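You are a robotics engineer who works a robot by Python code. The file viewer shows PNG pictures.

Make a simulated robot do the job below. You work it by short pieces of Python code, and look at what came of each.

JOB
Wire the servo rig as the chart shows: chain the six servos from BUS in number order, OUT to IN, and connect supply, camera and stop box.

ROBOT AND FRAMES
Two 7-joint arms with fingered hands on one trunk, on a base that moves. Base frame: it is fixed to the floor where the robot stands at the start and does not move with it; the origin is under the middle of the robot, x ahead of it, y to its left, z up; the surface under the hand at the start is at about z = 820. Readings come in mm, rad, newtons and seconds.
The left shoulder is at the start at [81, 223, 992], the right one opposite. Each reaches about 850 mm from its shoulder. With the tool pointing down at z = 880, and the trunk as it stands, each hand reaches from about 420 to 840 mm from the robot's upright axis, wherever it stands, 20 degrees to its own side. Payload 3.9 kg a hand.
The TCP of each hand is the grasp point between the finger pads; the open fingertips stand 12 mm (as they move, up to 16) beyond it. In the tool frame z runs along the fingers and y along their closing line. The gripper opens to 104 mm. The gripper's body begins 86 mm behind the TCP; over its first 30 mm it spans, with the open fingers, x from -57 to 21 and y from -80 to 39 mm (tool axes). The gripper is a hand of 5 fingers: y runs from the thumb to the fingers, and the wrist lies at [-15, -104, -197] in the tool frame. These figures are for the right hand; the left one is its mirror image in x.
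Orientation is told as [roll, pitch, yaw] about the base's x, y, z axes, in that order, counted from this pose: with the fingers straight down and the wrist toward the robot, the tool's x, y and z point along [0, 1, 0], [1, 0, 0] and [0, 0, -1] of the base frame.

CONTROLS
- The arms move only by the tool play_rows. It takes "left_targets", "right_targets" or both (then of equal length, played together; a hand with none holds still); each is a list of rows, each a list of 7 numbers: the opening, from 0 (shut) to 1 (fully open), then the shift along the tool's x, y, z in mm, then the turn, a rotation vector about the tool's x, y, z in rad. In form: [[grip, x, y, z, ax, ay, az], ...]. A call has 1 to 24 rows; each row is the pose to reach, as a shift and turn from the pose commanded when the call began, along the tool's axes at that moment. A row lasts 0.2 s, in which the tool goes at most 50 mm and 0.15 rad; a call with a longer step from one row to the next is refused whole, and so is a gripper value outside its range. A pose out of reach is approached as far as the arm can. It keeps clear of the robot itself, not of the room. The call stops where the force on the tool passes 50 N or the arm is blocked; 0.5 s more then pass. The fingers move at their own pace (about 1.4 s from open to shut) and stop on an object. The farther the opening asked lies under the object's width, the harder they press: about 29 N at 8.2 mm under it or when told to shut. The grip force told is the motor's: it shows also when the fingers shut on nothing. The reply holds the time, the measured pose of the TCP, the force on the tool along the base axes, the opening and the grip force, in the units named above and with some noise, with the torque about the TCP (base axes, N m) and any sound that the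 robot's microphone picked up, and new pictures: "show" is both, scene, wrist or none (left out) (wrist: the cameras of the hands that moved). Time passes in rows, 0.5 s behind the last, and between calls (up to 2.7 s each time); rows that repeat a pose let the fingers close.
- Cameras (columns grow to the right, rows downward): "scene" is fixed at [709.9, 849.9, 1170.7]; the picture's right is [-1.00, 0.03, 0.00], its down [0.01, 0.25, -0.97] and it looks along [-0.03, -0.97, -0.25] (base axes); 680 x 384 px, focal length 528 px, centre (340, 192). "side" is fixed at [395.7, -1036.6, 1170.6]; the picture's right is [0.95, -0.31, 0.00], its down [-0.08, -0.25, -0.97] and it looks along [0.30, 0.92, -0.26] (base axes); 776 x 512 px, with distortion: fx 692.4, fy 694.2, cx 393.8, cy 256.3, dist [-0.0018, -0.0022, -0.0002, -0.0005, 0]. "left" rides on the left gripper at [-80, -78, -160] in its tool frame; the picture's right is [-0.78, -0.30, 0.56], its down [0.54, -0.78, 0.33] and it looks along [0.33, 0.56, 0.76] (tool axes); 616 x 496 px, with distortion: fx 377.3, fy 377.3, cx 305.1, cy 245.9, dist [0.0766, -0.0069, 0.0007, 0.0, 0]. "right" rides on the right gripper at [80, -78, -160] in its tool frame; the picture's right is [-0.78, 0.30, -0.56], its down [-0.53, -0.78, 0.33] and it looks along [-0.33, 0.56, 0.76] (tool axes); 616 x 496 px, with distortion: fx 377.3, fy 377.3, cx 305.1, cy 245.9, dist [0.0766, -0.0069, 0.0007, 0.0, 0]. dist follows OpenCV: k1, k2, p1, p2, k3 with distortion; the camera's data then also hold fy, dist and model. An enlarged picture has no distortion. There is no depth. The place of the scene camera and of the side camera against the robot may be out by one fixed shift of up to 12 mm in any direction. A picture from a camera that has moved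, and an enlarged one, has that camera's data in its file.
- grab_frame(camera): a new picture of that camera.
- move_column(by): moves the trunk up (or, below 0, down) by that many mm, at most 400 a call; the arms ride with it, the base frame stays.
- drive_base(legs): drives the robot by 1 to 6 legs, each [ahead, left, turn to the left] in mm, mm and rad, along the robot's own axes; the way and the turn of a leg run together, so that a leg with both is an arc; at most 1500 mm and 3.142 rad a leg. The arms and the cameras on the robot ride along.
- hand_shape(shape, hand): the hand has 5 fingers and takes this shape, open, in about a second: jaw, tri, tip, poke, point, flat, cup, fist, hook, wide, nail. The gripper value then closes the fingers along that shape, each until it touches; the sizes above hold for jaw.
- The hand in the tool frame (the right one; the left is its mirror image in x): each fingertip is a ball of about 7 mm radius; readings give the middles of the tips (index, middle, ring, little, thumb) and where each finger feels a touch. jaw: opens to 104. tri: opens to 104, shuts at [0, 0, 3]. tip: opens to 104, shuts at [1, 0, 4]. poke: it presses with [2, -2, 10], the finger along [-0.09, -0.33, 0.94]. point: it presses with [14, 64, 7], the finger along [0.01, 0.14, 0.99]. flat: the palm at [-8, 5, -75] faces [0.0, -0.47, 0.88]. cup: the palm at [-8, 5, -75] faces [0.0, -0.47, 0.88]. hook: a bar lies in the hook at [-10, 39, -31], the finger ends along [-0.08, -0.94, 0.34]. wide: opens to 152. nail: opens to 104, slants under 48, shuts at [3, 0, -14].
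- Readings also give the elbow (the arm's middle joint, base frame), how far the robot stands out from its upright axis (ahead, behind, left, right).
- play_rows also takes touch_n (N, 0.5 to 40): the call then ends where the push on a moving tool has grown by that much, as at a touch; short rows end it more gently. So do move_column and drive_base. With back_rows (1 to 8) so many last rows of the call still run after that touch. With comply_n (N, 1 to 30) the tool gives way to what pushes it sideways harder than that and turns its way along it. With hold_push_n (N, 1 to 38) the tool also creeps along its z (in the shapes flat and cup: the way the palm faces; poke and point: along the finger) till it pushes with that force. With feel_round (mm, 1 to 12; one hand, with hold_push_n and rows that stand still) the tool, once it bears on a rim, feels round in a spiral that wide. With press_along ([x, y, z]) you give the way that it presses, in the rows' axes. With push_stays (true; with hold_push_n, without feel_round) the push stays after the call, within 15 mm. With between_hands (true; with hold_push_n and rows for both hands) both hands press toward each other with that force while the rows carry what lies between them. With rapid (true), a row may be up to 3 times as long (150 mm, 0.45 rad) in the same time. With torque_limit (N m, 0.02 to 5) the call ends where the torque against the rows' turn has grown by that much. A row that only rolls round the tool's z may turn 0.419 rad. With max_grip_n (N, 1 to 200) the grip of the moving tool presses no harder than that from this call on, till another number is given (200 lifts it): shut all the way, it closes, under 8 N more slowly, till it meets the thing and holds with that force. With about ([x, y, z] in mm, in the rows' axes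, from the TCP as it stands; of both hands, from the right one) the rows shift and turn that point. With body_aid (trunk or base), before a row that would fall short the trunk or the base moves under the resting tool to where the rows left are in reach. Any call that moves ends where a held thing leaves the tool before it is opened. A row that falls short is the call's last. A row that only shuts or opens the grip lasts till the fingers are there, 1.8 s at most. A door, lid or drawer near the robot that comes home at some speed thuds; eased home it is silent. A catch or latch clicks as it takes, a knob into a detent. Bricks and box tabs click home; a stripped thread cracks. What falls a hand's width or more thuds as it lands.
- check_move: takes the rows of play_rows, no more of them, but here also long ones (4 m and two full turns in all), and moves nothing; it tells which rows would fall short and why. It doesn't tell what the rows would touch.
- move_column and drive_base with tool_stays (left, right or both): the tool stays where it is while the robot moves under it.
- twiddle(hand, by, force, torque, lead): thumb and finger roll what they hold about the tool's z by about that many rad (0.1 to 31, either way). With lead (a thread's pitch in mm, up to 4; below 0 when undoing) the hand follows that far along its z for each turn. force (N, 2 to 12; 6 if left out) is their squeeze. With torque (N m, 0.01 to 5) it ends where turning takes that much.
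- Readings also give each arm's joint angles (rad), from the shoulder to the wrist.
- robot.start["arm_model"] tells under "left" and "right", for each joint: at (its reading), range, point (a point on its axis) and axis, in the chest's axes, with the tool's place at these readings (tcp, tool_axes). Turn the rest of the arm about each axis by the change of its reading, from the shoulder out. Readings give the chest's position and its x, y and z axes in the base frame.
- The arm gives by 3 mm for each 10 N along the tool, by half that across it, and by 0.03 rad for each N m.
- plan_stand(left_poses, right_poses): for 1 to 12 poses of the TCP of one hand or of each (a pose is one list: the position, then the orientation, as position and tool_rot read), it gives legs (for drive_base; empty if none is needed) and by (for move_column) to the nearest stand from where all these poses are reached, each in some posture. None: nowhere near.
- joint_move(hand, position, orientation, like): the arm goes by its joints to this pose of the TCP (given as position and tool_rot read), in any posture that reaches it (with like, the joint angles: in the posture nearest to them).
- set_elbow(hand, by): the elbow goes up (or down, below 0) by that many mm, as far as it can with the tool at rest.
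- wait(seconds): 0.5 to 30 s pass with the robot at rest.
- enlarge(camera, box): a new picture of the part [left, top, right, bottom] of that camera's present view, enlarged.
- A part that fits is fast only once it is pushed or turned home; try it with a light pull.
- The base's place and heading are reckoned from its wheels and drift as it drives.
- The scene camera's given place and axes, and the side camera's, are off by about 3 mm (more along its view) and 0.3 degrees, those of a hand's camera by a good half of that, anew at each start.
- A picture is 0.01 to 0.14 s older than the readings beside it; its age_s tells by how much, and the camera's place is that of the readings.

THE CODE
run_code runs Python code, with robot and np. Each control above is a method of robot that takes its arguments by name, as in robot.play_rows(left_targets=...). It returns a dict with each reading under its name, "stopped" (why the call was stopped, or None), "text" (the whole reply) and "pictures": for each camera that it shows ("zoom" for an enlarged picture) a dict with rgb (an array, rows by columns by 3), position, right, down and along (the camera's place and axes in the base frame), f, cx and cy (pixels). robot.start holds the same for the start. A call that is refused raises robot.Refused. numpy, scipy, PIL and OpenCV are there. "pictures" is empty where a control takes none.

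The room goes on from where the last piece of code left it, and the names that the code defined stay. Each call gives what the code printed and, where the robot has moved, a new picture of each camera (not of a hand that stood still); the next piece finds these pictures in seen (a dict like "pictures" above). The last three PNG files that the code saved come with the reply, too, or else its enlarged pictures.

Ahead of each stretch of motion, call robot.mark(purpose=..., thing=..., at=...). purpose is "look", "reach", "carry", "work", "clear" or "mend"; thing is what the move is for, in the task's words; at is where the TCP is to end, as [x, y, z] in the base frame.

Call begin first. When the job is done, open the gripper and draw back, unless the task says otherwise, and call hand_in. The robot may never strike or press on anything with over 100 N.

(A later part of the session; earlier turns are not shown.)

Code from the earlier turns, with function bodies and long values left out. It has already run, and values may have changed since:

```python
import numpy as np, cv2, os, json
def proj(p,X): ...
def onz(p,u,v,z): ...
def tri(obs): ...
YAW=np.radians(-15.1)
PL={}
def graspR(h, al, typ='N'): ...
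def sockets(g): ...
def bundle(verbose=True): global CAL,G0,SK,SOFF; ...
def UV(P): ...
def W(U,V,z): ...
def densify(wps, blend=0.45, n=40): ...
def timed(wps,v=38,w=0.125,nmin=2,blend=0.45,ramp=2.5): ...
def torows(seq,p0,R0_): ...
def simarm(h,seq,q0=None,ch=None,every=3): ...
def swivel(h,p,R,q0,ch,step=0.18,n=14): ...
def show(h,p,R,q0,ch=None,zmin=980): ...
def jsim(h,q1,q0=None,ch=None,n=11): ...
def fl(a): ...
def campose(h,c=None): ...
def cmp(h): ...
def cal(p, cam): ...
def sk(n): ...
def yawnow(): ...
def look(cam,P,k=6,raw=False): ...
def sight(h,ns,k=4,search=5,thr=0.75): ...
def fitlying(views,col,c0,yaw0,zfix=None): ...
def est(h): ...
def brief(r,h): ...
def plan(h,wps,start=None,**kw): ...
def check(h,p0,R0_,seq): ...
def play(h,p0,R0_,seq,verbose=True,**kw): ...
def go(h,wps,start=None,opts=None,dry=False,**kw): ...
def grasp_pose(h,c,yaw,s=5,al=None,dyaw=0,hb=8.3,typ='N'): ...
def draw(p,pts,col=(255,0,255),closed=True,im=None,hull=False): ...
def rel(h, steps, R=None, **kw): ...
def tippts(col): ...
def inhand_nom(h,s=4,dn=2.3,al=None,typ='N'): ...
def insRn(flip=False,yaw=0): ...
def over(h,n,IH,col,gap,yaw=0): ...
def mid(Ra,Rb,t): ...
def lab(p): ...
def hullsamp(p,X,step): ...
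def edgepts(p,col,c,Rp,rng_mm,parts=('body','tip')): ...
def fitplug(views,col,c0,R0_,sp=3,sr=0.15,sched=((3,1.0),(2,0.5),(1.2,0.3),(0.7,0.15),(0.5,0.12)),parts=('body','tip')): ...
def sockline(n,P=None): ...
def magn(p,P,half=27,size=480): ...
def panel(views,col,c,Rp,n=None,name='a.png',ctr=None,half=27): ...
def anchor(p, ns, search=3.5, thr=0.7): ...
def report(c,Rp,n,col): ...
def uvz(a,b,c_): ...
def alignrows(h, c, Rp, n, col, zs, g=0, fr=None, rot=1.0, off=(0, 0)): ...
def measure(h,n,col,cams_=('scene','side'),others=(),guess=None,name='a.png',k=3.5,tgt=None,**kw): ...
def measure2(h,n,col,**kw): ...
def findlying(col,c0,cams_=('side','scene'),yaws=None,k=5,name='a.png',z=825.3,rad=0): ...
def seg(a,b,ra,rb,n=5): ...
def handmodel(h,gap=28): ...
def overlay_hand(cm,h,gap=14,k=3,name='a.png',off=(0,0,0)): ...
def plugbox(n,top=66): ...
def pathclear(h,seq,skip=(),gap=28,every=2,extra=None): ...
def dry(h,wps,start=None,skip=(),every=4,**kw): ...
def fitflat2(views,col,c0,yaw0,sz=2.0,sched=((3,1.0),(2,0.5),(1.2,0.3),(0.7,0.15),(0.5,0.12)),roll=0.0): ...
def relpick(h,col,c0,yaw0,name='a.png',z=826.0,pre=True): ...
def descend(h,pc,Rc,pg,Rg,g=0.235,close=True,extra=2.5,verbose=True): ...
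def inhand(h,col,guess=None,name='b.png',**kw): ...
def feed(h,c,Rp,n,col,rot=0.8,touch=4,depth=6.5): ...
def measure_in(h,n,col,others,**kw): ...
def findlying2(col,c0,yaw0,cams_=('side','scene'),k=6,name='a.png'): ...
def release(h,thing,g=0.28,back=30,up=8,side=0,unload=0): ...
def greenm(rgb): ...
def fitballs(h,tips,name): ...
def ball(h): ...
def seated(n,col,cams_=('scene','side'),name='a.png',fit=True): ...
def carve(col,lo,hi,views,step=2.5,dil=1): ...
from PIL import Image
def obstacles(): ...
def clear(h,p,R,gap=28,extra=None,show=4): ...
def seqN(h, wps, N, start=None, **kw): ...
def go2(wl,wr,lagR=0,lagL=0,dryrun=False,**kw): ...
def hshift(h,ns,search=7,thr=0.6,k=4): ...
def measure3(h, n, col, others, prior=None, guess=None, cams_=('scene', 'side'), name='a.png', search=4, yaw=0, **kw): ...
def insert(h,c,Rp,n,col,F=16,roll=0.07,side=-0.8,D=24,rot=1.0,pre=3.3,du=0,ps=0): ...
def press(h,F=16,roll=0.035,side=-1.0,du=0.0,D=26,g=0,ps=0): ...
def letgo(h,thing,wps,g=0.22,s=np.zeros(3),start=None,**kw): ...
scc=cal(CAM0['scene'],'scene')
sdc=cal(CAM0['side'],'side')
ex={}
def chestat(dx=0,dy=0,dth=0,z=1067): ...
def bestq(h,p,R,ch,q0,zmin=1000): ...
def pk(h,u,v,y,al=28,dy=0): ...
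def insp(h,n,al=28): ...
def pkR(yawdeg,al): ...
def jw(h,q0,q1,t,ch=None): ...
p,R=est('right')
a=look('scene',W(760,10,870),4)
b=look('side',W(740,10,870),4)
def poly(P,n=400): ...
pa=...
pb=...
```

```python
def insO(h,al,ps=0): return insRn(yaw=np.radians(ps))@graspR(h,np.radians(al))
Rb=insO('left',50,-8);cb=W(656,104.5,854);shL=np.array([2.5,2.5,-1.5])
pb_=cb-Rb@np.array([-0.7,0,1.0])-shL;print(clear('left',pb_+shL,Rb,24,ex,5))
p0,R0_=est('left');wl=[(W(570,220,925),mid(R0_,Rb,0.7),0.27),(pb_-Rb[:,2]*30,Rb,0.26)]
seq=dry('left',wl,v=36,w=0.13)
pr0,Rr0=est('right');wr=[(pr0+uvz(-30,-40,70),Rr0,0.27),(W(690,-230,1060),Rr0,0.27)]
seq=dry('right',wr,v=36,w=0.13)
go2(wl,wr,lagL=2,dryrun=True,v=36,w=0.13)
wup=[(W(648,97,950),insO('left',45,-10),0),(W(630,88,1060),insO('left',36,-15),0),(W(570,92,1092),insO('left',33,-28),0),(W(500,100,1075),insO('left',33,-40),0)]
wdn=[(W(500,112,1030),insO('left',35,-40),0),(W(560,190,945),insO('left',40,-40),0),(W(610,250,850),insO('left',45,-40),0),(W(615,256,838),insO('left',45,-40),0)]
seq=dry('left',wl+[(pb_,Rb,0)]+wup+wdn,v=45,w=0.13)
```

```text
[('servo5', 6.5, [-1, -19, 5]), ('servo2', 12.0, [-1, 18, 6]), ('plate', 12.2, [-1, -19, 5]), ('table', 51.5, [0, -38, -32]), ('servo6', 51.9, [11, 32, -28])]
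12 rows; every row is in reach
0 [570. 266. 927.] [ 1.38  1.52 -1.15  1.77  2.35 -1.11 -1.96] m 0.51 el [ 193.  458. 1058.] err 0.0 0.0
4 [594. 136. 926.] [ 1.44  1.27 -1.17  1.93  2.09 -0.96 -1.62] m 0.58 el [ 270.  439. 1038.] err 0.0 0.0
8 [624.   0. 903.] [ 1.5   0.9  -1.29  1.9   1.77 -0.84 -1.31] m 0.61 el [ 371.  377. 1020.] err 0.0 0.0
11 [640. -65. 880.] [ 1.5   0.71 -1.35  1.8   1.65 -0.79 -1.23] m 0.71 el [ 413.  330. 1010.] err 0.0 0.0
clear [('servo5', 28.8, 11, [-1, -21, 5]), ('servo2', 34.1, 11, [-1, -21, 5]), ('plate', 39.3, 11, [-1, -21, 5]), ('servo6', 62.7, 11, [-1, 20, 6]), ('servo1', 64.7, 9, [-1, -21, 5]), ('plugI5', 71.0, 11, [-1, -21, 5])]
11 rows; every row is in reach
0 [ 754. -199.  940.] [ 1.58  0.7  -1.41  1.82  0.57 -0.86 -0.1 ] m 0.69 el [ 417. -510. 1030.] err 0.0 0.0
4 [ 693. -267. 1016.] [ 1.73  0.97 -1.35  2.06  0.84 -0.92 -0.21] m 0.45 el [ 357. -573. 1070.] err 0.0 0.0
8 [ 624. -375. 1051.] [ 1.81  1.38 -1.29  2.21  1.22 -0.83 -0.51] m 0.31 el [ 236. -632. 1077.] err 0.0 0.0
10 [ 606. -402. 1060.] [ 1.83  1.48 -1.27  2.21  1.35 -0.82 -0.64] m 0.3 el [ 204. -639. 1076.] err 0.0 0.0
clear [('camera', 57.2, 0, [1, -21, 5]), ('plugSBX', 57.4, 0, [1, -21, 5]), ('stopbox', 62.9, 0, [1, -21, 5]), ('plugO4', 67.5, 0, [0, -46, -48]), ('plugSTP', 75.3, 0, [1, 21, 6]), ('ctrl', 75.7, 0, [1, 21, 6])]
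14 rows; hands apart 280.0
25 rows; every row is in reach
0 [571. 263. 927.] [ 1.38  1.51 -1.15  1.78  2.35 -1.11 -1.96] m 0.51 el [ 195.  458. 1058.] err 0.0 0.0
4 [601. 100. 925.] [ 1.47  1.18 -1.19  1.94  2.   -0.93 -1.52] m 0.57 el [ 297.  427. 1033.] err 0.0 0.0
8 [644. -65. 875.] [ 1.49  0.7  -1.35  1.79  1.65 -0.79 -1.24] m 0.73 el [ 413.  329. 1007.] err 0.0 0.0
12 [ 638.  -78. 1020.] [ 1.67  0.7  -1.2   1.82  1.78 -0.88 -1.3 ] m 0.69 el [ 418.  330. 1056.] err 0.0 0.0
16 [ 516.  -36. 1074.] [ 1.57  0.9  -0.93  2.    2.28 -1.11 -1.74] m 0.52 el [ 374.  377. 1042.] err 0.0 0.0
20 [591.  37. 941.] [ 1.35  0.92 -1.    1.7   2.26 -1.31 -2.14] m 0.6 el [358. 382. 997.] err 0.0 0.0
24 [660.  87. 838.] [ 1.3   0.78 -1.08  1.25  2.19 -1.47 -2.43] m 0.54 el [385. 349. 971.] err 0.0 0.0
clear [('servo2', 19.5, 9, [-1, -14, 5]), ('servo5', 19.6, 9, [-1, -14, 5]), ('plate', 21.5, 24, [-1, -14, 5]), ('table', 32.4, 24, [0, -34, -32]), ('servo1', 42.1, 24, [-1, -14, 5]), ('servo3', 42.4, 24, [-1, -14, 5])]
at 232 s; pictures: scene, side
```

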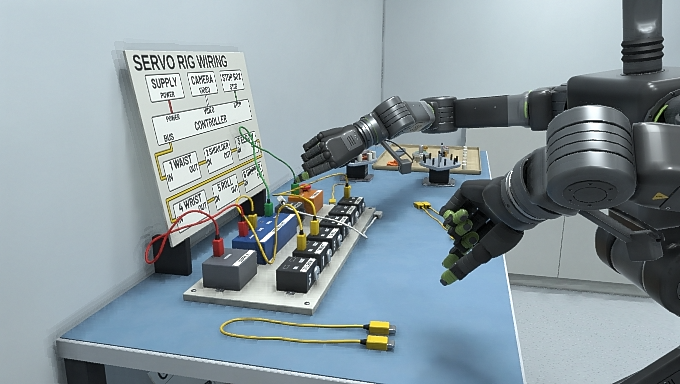

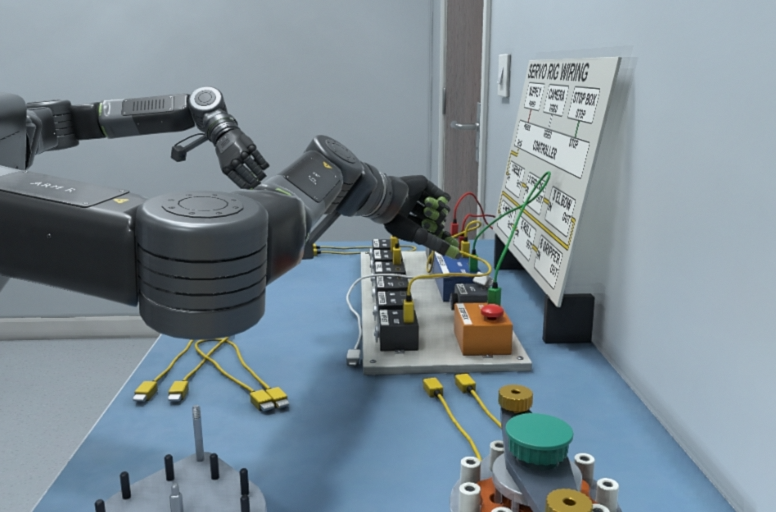

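```python
robot.mark(purpose='mend',thing='white cable: take it by its bend to lay it out on the table',at=fl(wl[-1][0]))
r=go2(wl,wr,lagL=2,v=36,w=0.13)
raw=look('left',cb,3,raw=True);vh=cal(raw,'left');vh['position']=vh['position']+shL
cur=np.array([W(*q) for q in[(695,95,867),(677,102,864),(662,106,858),(656,104.5,854),(650,102,849),(643,93,841),(641,85,836),(643,70,830)]])
im=vh['rgb'].copy()
for u,v in proj(vh,cur): cv2.circle(im,(int(u),int(v)),3,(255,0,255),-1)
Image.fromarray(im).save('a.png')
```

```text
14 rows; hands apart 280.0
t 235.6 pos [641.4, -67.9, 882.2] rot [0.695, 0.0, -1.975] F [-0.3, 0.0, 0.4] T [0.02, -0.02, -0.03] w 26.4 gf 0.1
  q [1.504, 0.716, -1.347, 1.803, 1.663, -0.798, -1.239] elbow [411.9, 332.1, 1012.2] tips [0.8, 21.1, 4.3] [-0.2, -21.3, 2.5]
  > left joints allow a turn about the tool's z of: [3.84, -2.967]
  > right joints allow a turn about the tool's z of: [1.92, -3.491]
t 235.6 pos [606.5, -402.2, 1058.5] rot [-0.982, -0.066, 1.211] F [0.4, 0.4, 0.1] T [0.02, 0.0, 0.0] w 30.0 gf 0.0
  q [1.805, 1.471, -1.241, 2.22, 1.339, -0.826, -0.618] elbow [206.6, -641.6, 1076.2] tips [0.5, 21.3, 4.0] [0.0, -20.6, 1.4]
  > left joints allow a turn about the tool's z of: [3.84, -2.967]
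  > right joints allow a turn about the tool's z of: [1.92, -3.491]
at 236 s; pictures: scene, right, left, side, a.png
```

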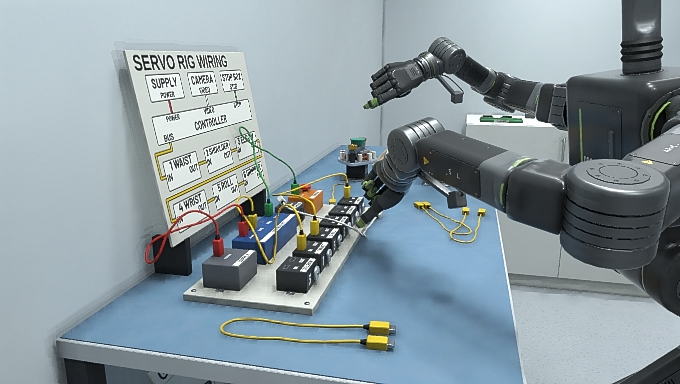

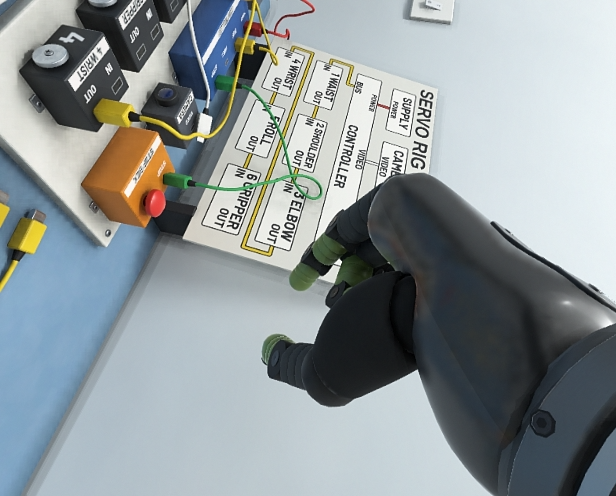

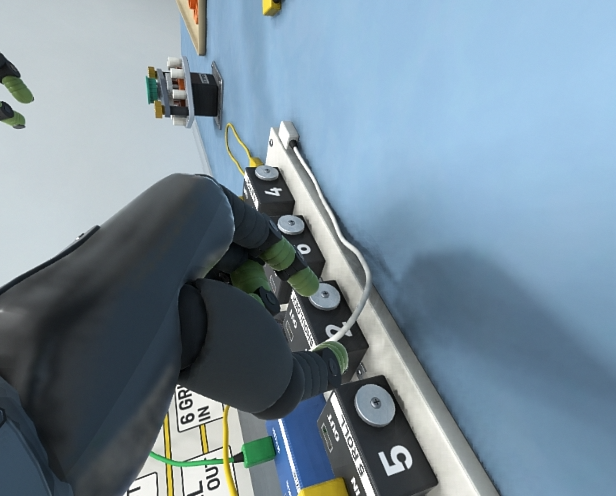

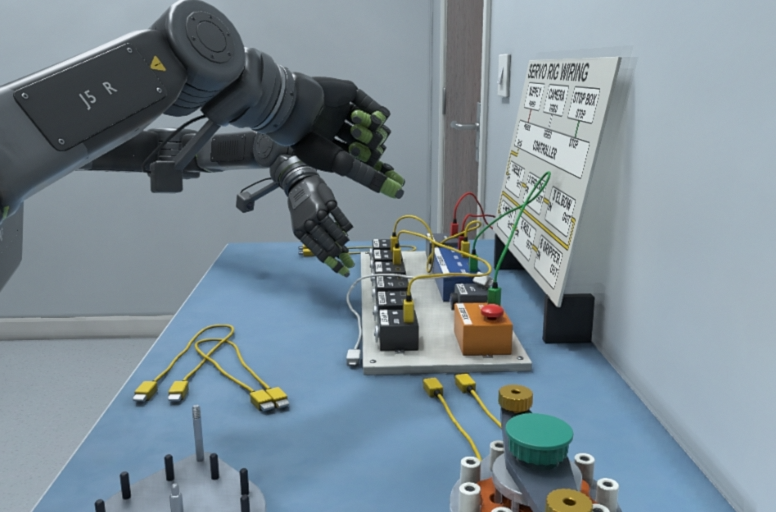

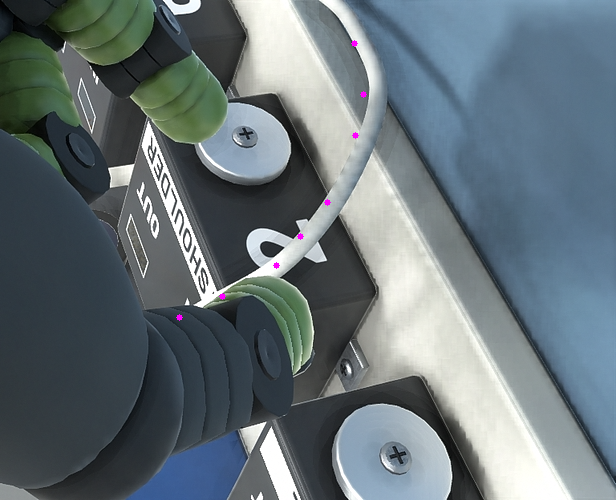

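```python
p,R=est('left');d=pb_-p;print(UV(d))
r=rel('left',[(0.24,d*f) for f in(0.12,0.3,0.5,0.7,0.87,1.0)],R=R,touch_n=3)
r=rel('left',[(0.1,[0,0,0]),(0,[0,0,0])],R=R,max_grip_n=8)
a=look('left',cb,3);b=look('side',cb,6);c_=look('scene',cb,6)
Image.fromarray(a['rgb']).save('a.png');Image.fromarray(b['rgb']).save('b.png');Image.fromarray(c_['rgb']).save('c.png')
```

```text
[ 18.4  -1.3 -25. ]
t 237.5 pos [657.0, -72.6, 855.4] rot [0.695, 0.0, -1.977] F [0.1, 0.4, 0.2] T [-0.02, -0.02, 0.01] w 25.3 gf 0.1
  q [1.457, 0.67, -1.353, 1.721, 1.66, -0.775, -1.307] elbow [418.6, 317.6, 996.6] tips [-1.2, 20.3, 4.4] [-0.2, -21.3, 2.5]
  > left joints allow a turn about the tool's z of: [3.665, -2.618]
t 239.2 pos [657.0, -72.3, 855.3] rot [0.695, 0.0, -1.975] F [0.1, 0.2, -0.2] T [-0.02, -0.01, 0.0] w 0.0 gf 8.3
  q [1.457, 0.672, -1.353, 1.721, 1.66, -0.775, -1.307] elbow [416.0, 316.8, 997.3] tips [-1.9, 1.4, 3.4] [-0.4, -10.3, 3.8]
  > left_mean force: [0.17, -0.1, 0.11]
  > left joints allow a turn about the tool's z of: [3.665, -2.618]
at 240 s; pictures: scene, left, side, a.png, b.png, c.png
```

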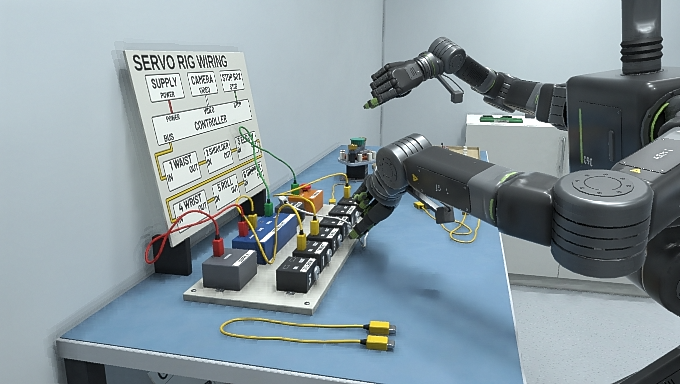

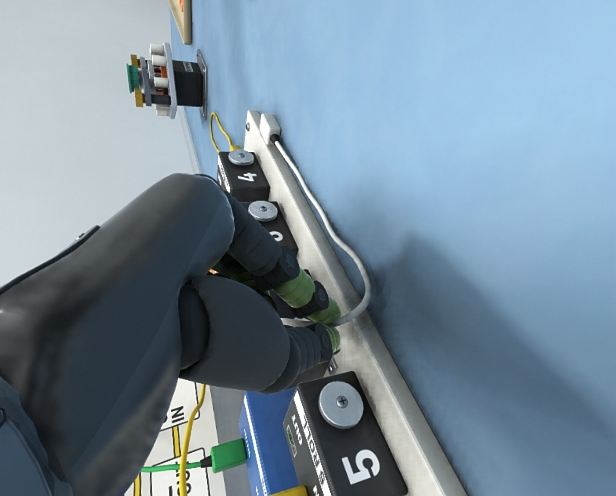

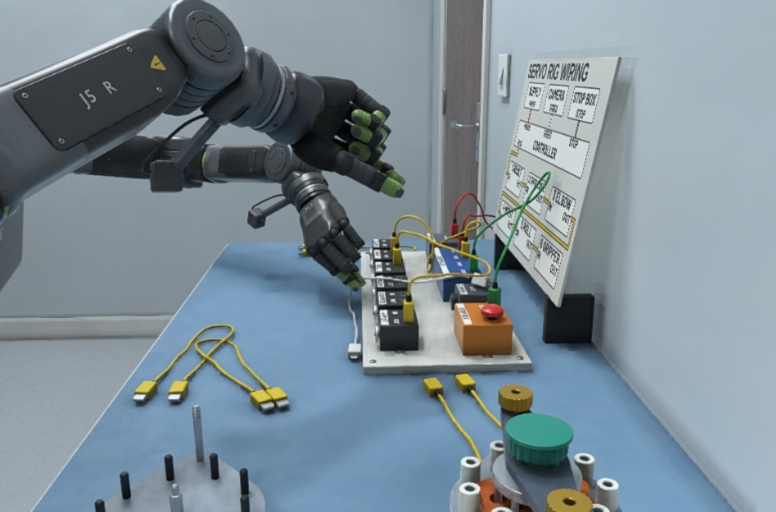

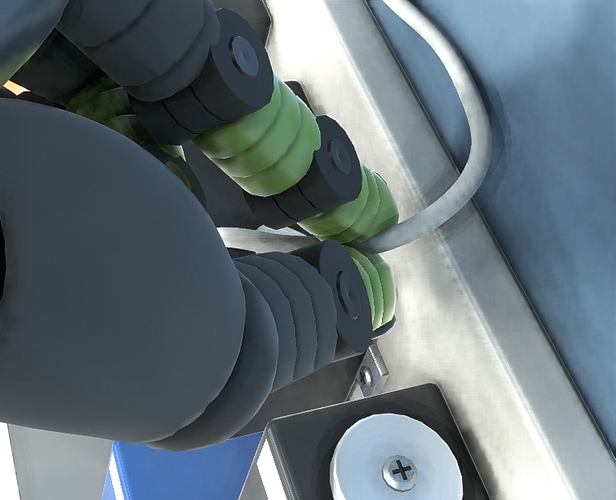

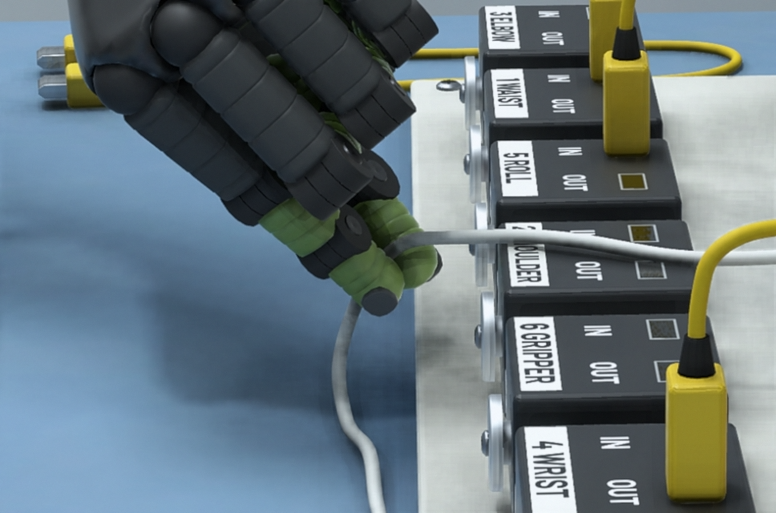

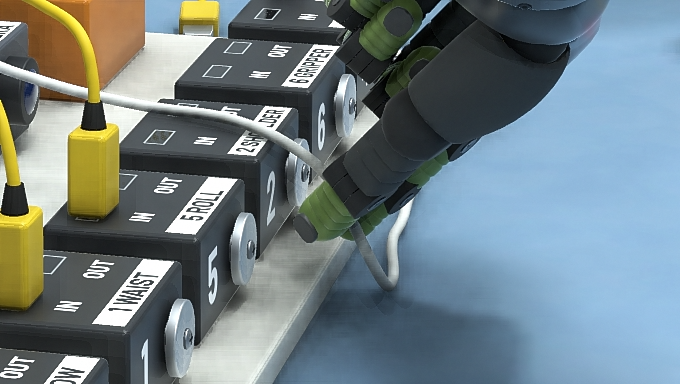

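```python
wup=[(W(646,97,950),insO('left',45,-10),0),(W(628,86,1065),insO('left',36,-15),0),(W(560,92,1095),insO('left',33,-30),0)]
robot.mark(purpose='mend',thing='white cable: lift it clear of the rig',at=fl(wup[-1][0]))
r=go('left',wup,v=19,w=0.1)
```

```text
t 243.6 pos [564.6, -56.3, 1094.2] rot [1.0, 0.002, -2.354] F [1.3, -0.1, 0.6] T [-0.04, 0.0, 0.02] w 0.0 gf 8.1
  q [1.667, 0.815, -0.993, 1.906, 2.133, -1.035, -1.597] elbow [394.4, 355.9, 1062.6] tips [-6.6, -1.2, 3.0] [0.8, -10.9, 4.3]
  > left joints allow a turn about the tool's z of: [2.443, -0.873]
at 244 s; pictures: scene, left, side
```

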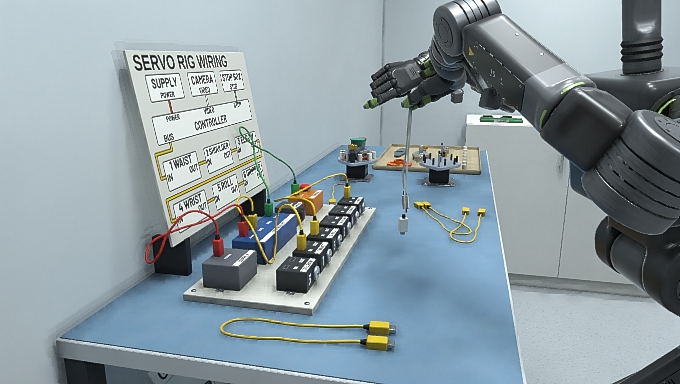

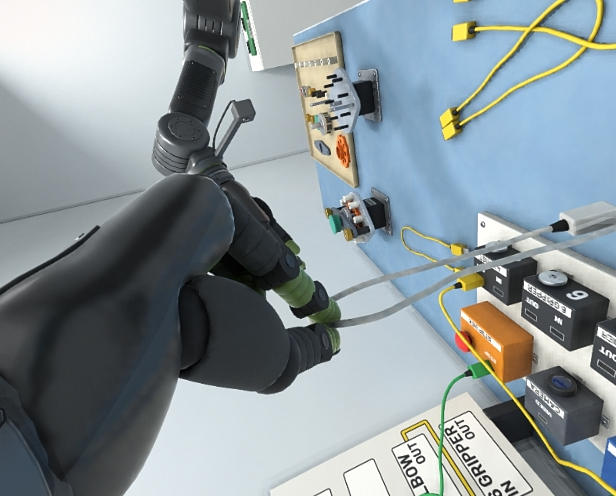

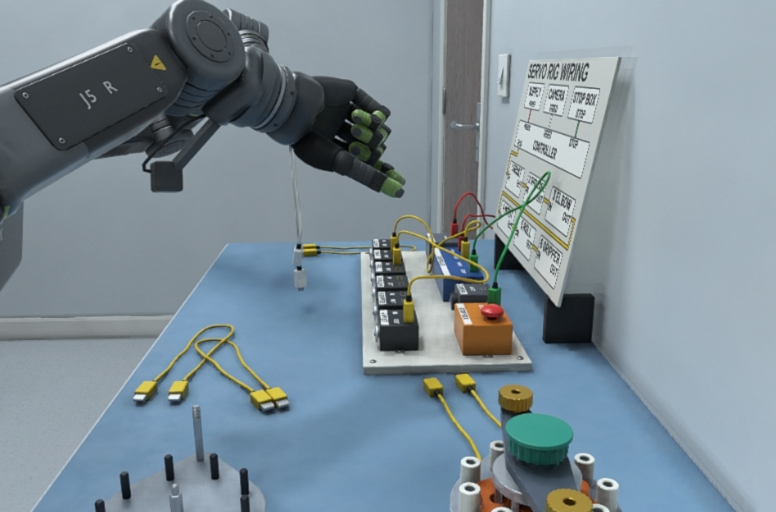

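```python
for nm,o in(('low',[(scc,403.5,226),(sdc,300,278)]),('high',[(scc,405.5,201),(sdc,298.5,256)])):
    X,e=tri(o);print(nm,UV(X),e)
a=look('scene',W(565,90,890),6);b=look('side',W(565,90,890),6);c_=look('left',est('left')[0],3)
Image.fromarray(a['rgb']).save('a.png');Image.fromarray(b['rgb']).save('b.png');Image.fromarray(c_['rgb']).save('c.png')
```

```text
low [571.6  88.2 866.7] [0.36, 0.36]
high [572.8  61.7 907.3] [0.69, 0.69]
at 245 s; pictures: a.png, b.png, c.png
```

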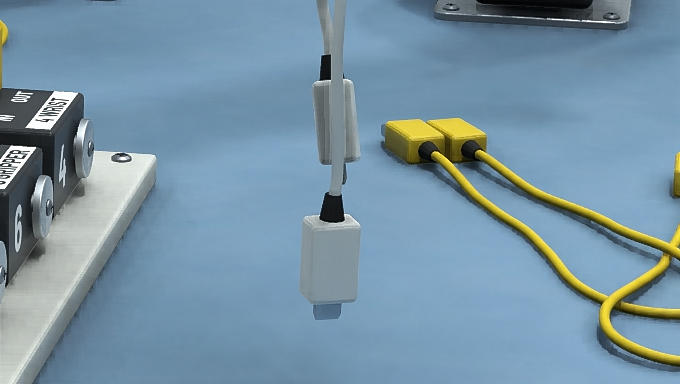

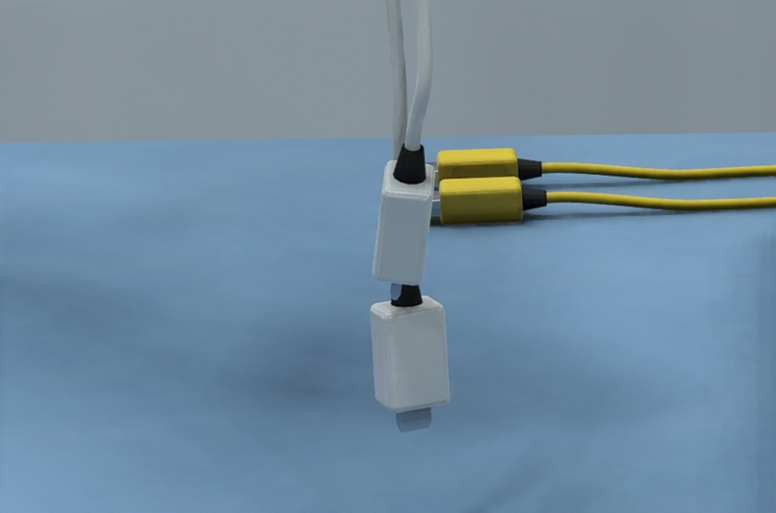

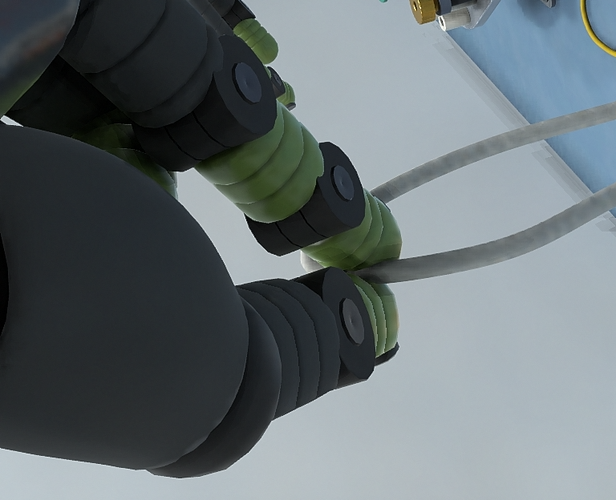

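```python
dd=np.array([np.cos(np.radians(60)),np.sin(np.radians(60))]);T0_=np.array([502,92])
wdn=[(W(*(T0_+dd*r_),z_),insO('left',al,ps),0) for r_,z_,al,ps in((-5,1078,38,-30),(35,1045,42,-24),(110,1008,48,-12),(175,953,55,0),(225,880,62,10),(245,836,65,14))]
seq=dry('left',wdn,v=22,w=0.1,every=3)
```

```text
21 rows; every row is in reach
0 [ 558.  -55. 1092.] [ 1.66  0.82 -1.    1.92  2.14 -1.04 -1.59] m 0.59 el [ 391.  358. 1062.] err 0.0 0.0
3 [ 514.  -38. 1070.] [ 1.67  0.92 -1.01  2.07  2.14 -1.04 -1.45] m 0.44 el [ 367.  380. 1065.] err 0.0 0.0
6 [ 550.   -1. 1033.] [ 1.64  0.99 -1.07  2.02  2.07 -1.05 -1.43] m 0.49 el [ 351.  392. 1057.] err 0.0 0.0
9 [ 590.   39. 1002.] [ 1.62  1.02 -1.12  1.94  2.   -1.06 -1.38] m 0.57 el [ 342.  399. 1053.] err 0.0 0.0
12 [625.  74. 961.] [ 1.58  1.03 -1.18  1.84  1.93 -1.05 -1.33] m 0.67 el [ 340.  400. 1046.] err 0.0 0.0
15 [653. 102. 911.] [ 1.53  1.01 -1.24  1.74  1.87 -1.01 -1.29] m 0.77 el [ 343.  397. 1034.] err 0.0 0.0
18 [676. 125. 856.] [ 1.47  0.98 -1.29  1.62  1.83 -0.97 -1.27] m 0.9 el [ 349.  390. 1019.] err 0.0 0.0
20 [682. 131. 836.] [ 1.44  0.96 -1.3   1.57  1.82 -0.95 -1.28] m 0.94 el [ 351.  387. 1013.] err 0.0 0.0
clear [('plate', 19.0, 20, [-1, 14, 6]), ('servo3', 27.4, 20, [28, 24, -32]), ('table', 36.8, 20, [0, -34, -32]), ('servo1', 37.1, 20, [28, 24, -32]), ('plugI1', 68.0, 19, [44, 14, -42]), ('servo5', 92.8, 18, [11, 32, -28])]
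at 245 s; pictures: scene, side
```

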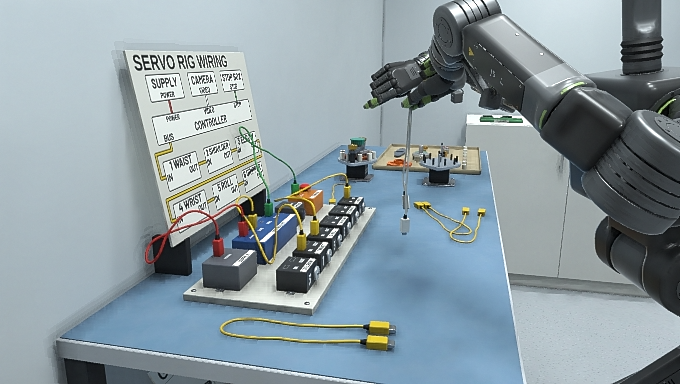

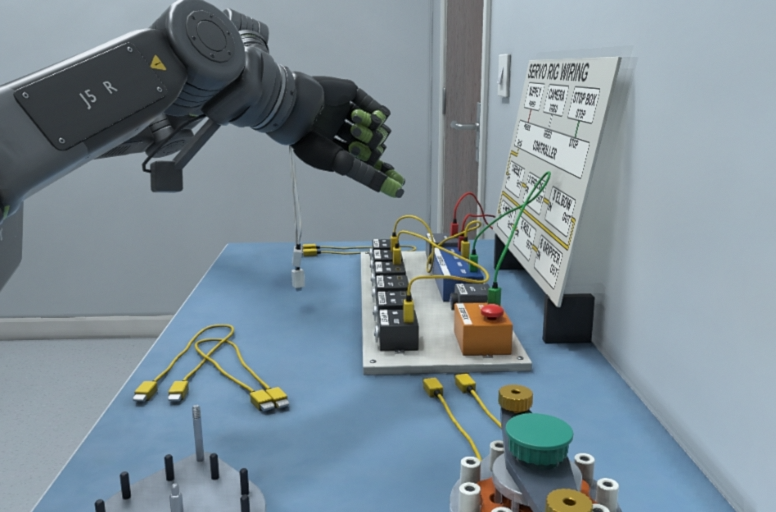

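```python
robot.mark(purpose='mend',thing='white cable: lay it flat on the table',at=fl(wdn[-1][0]))
r=go('left',wdn,v=22,w=0.1)
a=look('scene',W(560,180,830),3);b=look('side',W(560,180,830),5)
Image.fromarray(a['rgb']).save('a.png');Image.fromarray(b['rgb']).save('b.png')
```

```text
t 249.1 pos [685.3, 131.8, 835.7] rot [0.437, 0.002, -1.591] F [0.0, 0.5, 1.1] T [0.01, -0.01, -0.01] w 0.0 gf 7.8
  q [1.429, 0.965, -1.276, 1.576, 1.813, -0.965, -1.274] elbow [358.0, 387.5, 1010.1] tips [-6.6, -1.2, 3.0] [0.4, -11.6, 3.6]
  > left joints allow a turn about the tool's z of: [2.443, -2.793]
at 249 s; pictures: scene, left, side, a.png, b.png
```

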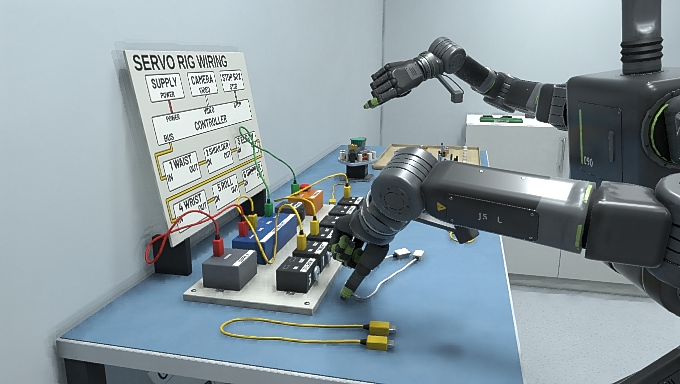

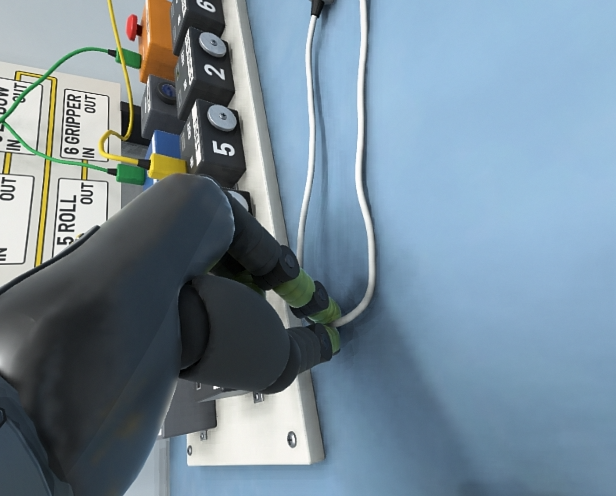

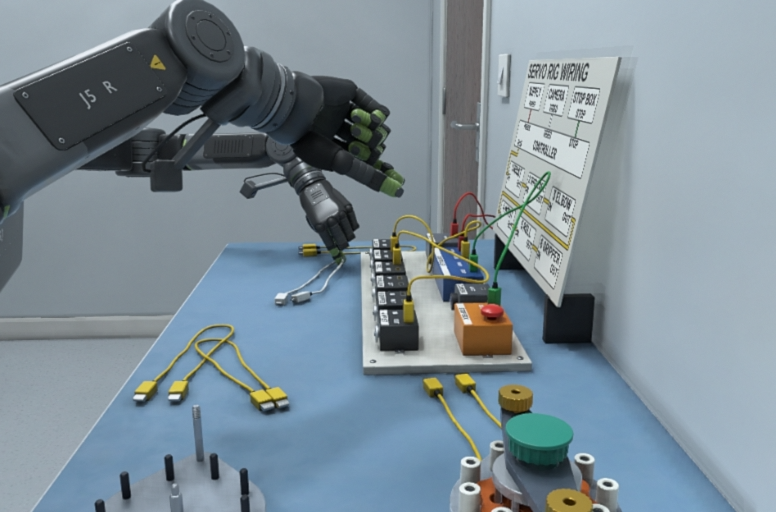

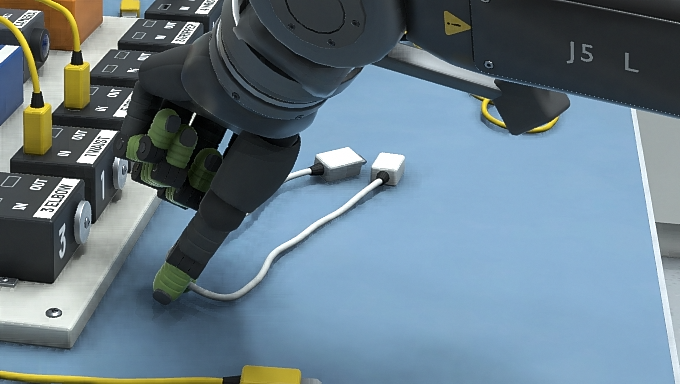

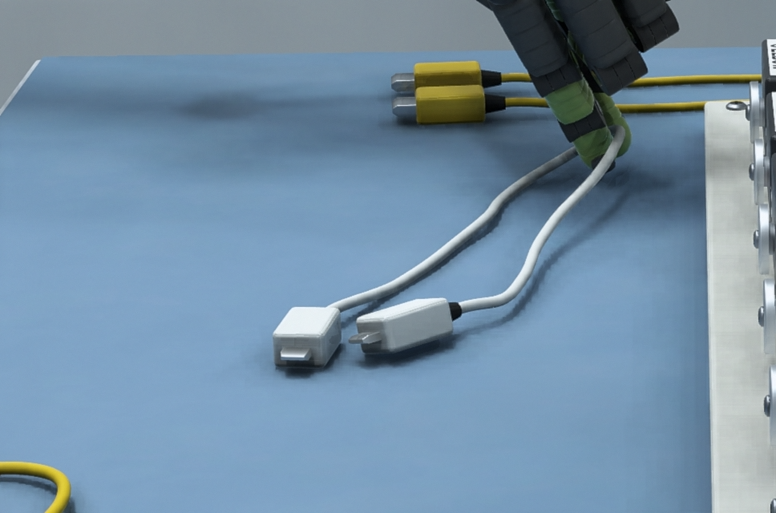

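```python
p,R=est('left')
robot.mark(purpose='clear',thing='white cable',at=fl(p+uvz(-12,-12,50)))
r=rel('left',[(0.2,uvz(0,0,1)),(0.27,uvz(-2,-2,10)),(0.27,uvz(-6,-6,28)),(0.27,uvz(-10,-10,44)),(0.27,uvz(-12,-12,50))],R=R,max_grip_n=200)
PL['Wa']=findlying2('white',onz(sdc,281,299,824),YAW+np.radians(-105),name='a.png')
PL['Wb']=findlying2('white',onz(sdc,301.5,297,824),YAW+np.radians(-135),name='b.png')
b=look('side',W(560,180,830),5);Image.fromarray(b['rgb']).save('c.png')
```

```text
t 251.3 pos [668.3, 124.0, 886.4] rot [0.436, 0.001, -1.59] F [-0.9, 0.4, 0.1] T [-0.03, 0.0, -0.02] w 29.0 gf 0.0
  q [1.52, 0.997, -1.264, 1.665, 1.815, -1.031, -1.164] elbow [348.4, 395.2, 1035.8] tips [-0.3, 21.3, 3.8] [0.6, -21.1, 2.7]
  > left joints allow a turn about the tool's z of: [2.443, -3.316]
plug [550.99 -25.79 824.  ] UV [538.7 118.6 824. ] yaw -109.8 rel rig -94.7 (0.13, [126, 102])
plug [581.87 -28.47 824.99] UV [569.2 124.1 825. ] yaw -154.9 rel rig -139.8 (0.25, [132, 119])
at 251 s; pictures: scene, left, side, a.png, b.png, c.png
```

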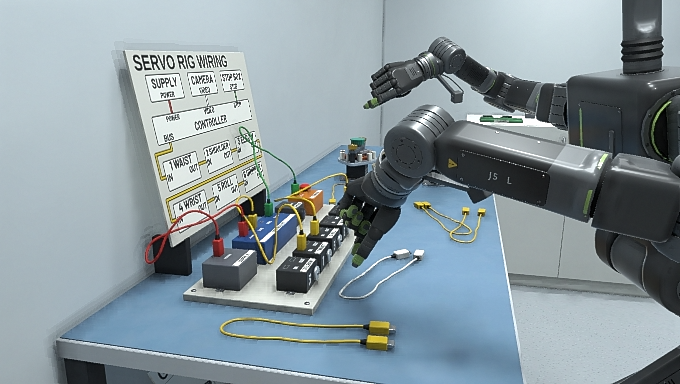

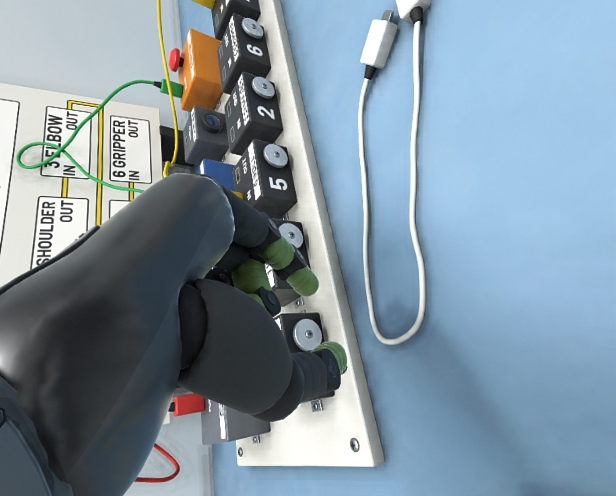

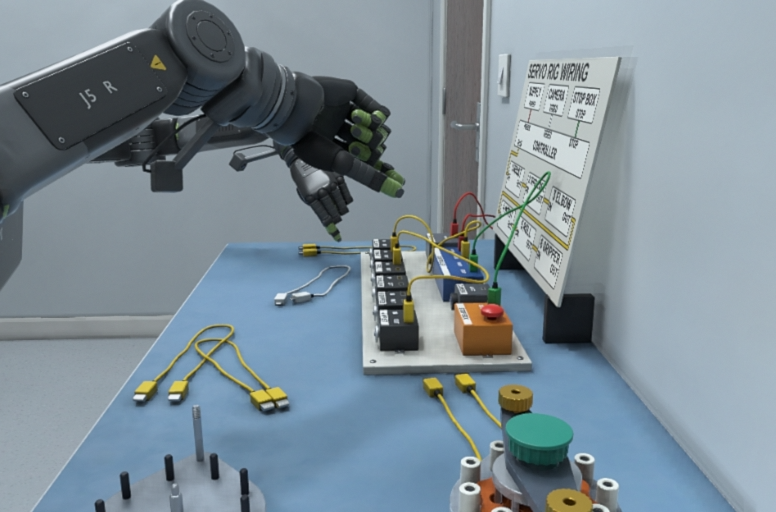

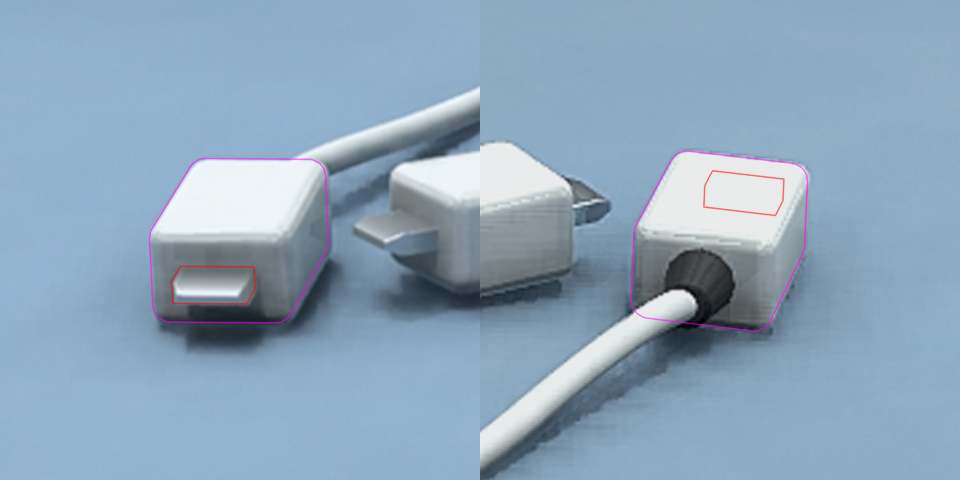

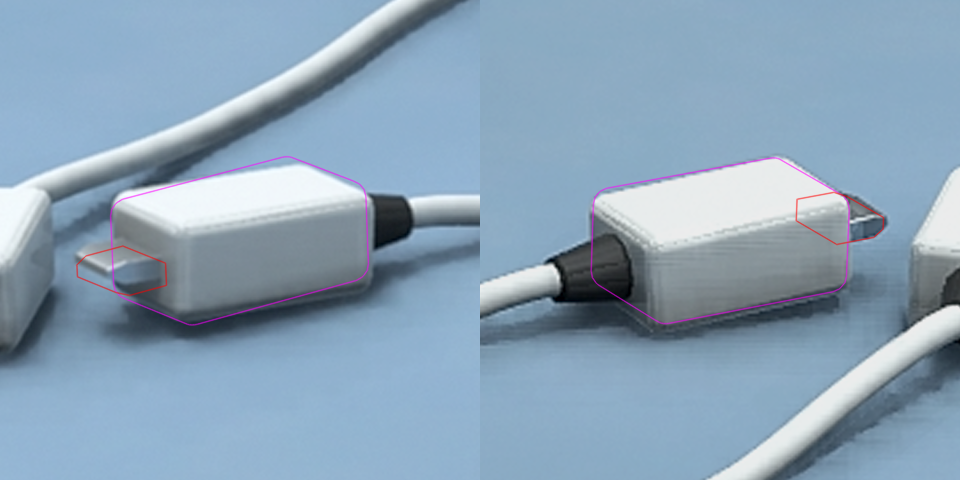

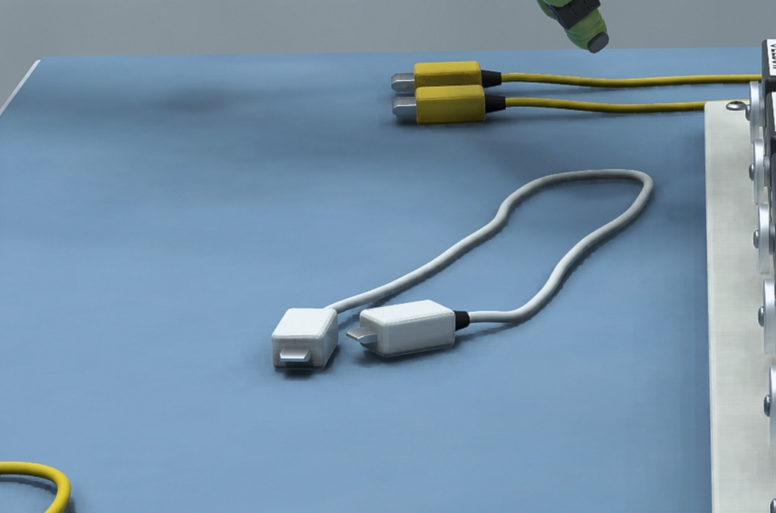

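```python
alW=np.radians(33)
pg,Rg=grasp_pose('left',PL['Wb'][:3]+uvz(-3.5,-1.5,1.3),PL['Wb'][3],s=5,al=alW)
print(clear('left',pg+shL,Rg,24,ex))
p0,R0_=est('left')
wps=[(pg+uvz(12,45,62),mid(R0_,Rg,0.75),0.27),(pg+[0,0,26],Rg,0.26)]
seq=dry('left',wps,v=36,w=0.13)
p,R=over('left','CAM',inhand_nom('left',s=5,al=alW),'white',-6.5);print(clear('left',p,R,16,ex))
```

```text
[('servo5', 14.7, [42, 22, -85]), ('table', 15.9, [44, 14, -42]), ('plate', 20.8, [44, 14, -42]), ('servo1', 29.0, [42, 22, -85])]
11 rows; every row is in reach
0 [665. 119. 887.] [ 1.53  0.98 -1.27  1.66  1.82 -1.05 -1.13] m 0.86 el [ 352.  391. 1031.] err 0.0 0.0
4 [633.  59. 892.] [ 1.59  0.83 -1.31  1.56  1.93 -1.19 -0.72] m 0.82 el [ 391.  358. 1037.] err 0.0 0.0
8 [596.  -7. 875.] [ 1.54  0.69 -1.36  1.47  2.09 -1.21 -0.37] m 0.77 el [ 417.  325. 1020.] err 0.0 0.0
10 [586. -25. 859.] [ 1.5   0.67 -1.37  1.46  2.12 -1.18 -0.3 ] m 0.74 el [ 420.  317. 1008.] err 0.0 0.0
clear [('servo5', 36.0, 10, [42, 22, -85]), ('plate', 40.3, 10, [44, 14, -42]), ('table', 43.4, 10, [44, 14, -42]), ('servo1', 47.1, 10, [42, 22, -85]), ('plugI5', 48.6, 10, [42, 22, -85]), ('servo3', 53.6, 0, [-1, 21, 6])]
[('camera', 9.0, [-1, -15, 5]), ('plugSBX', 34.3, [11, 32, -28]), ('ctrl', 34.9, [0, -30, -24]), ('stopbox', 35.6, [-3, 27, -22])]
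at 251 s; pictures: scene, side
```

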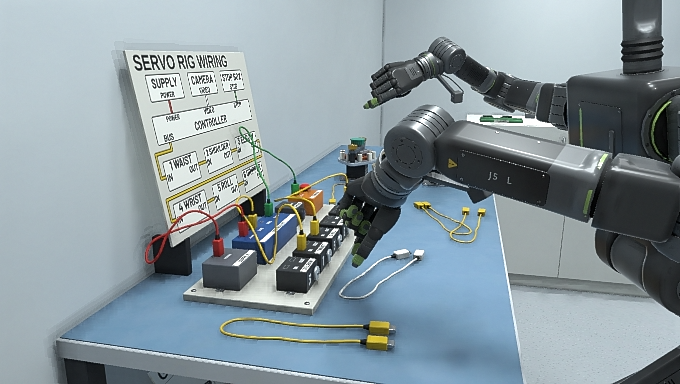

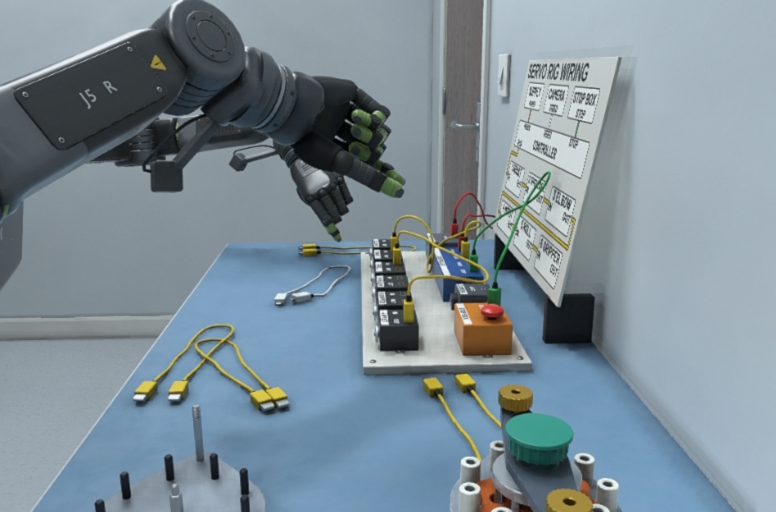

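```python
robot.mark(purpose='reach',thing='white camera cable, first plug',at=fl(wps[-1][0]))
r=go('left',wps,v=36,w=0.13)
c,yw,(pc,Rc)=relpick('left','white',PL['Wb'][:3]+uvz(-3.5,-1.5,1),PL['Wb'][3],z=826)
```

```text
t 254.0 pos [587.5, -26.0, 859.0] rot [-0.577, 0.001, -1.131] F [0.1, 0.2, 0.0] T [0.01, 0.01, 0.02] w 29.0 gf 0.0
  q [1.494, 0.67, -1.37, 1.461, 2.124, -1.176, -0.302] elbow [419.6, 314.8, 1010.3] tips [-0.3, 21.3, 3.8] [0.1, -21.6, 3.8]
  > left joints allow a turn about the tool's z of: [1.222, -3.142]
plug [577.29 -29.17 827.32] [565.  122.2 827.3] yaw -158.9 (0.09, [125])
at 254 s; pictures: scene, left, side, a.png
```

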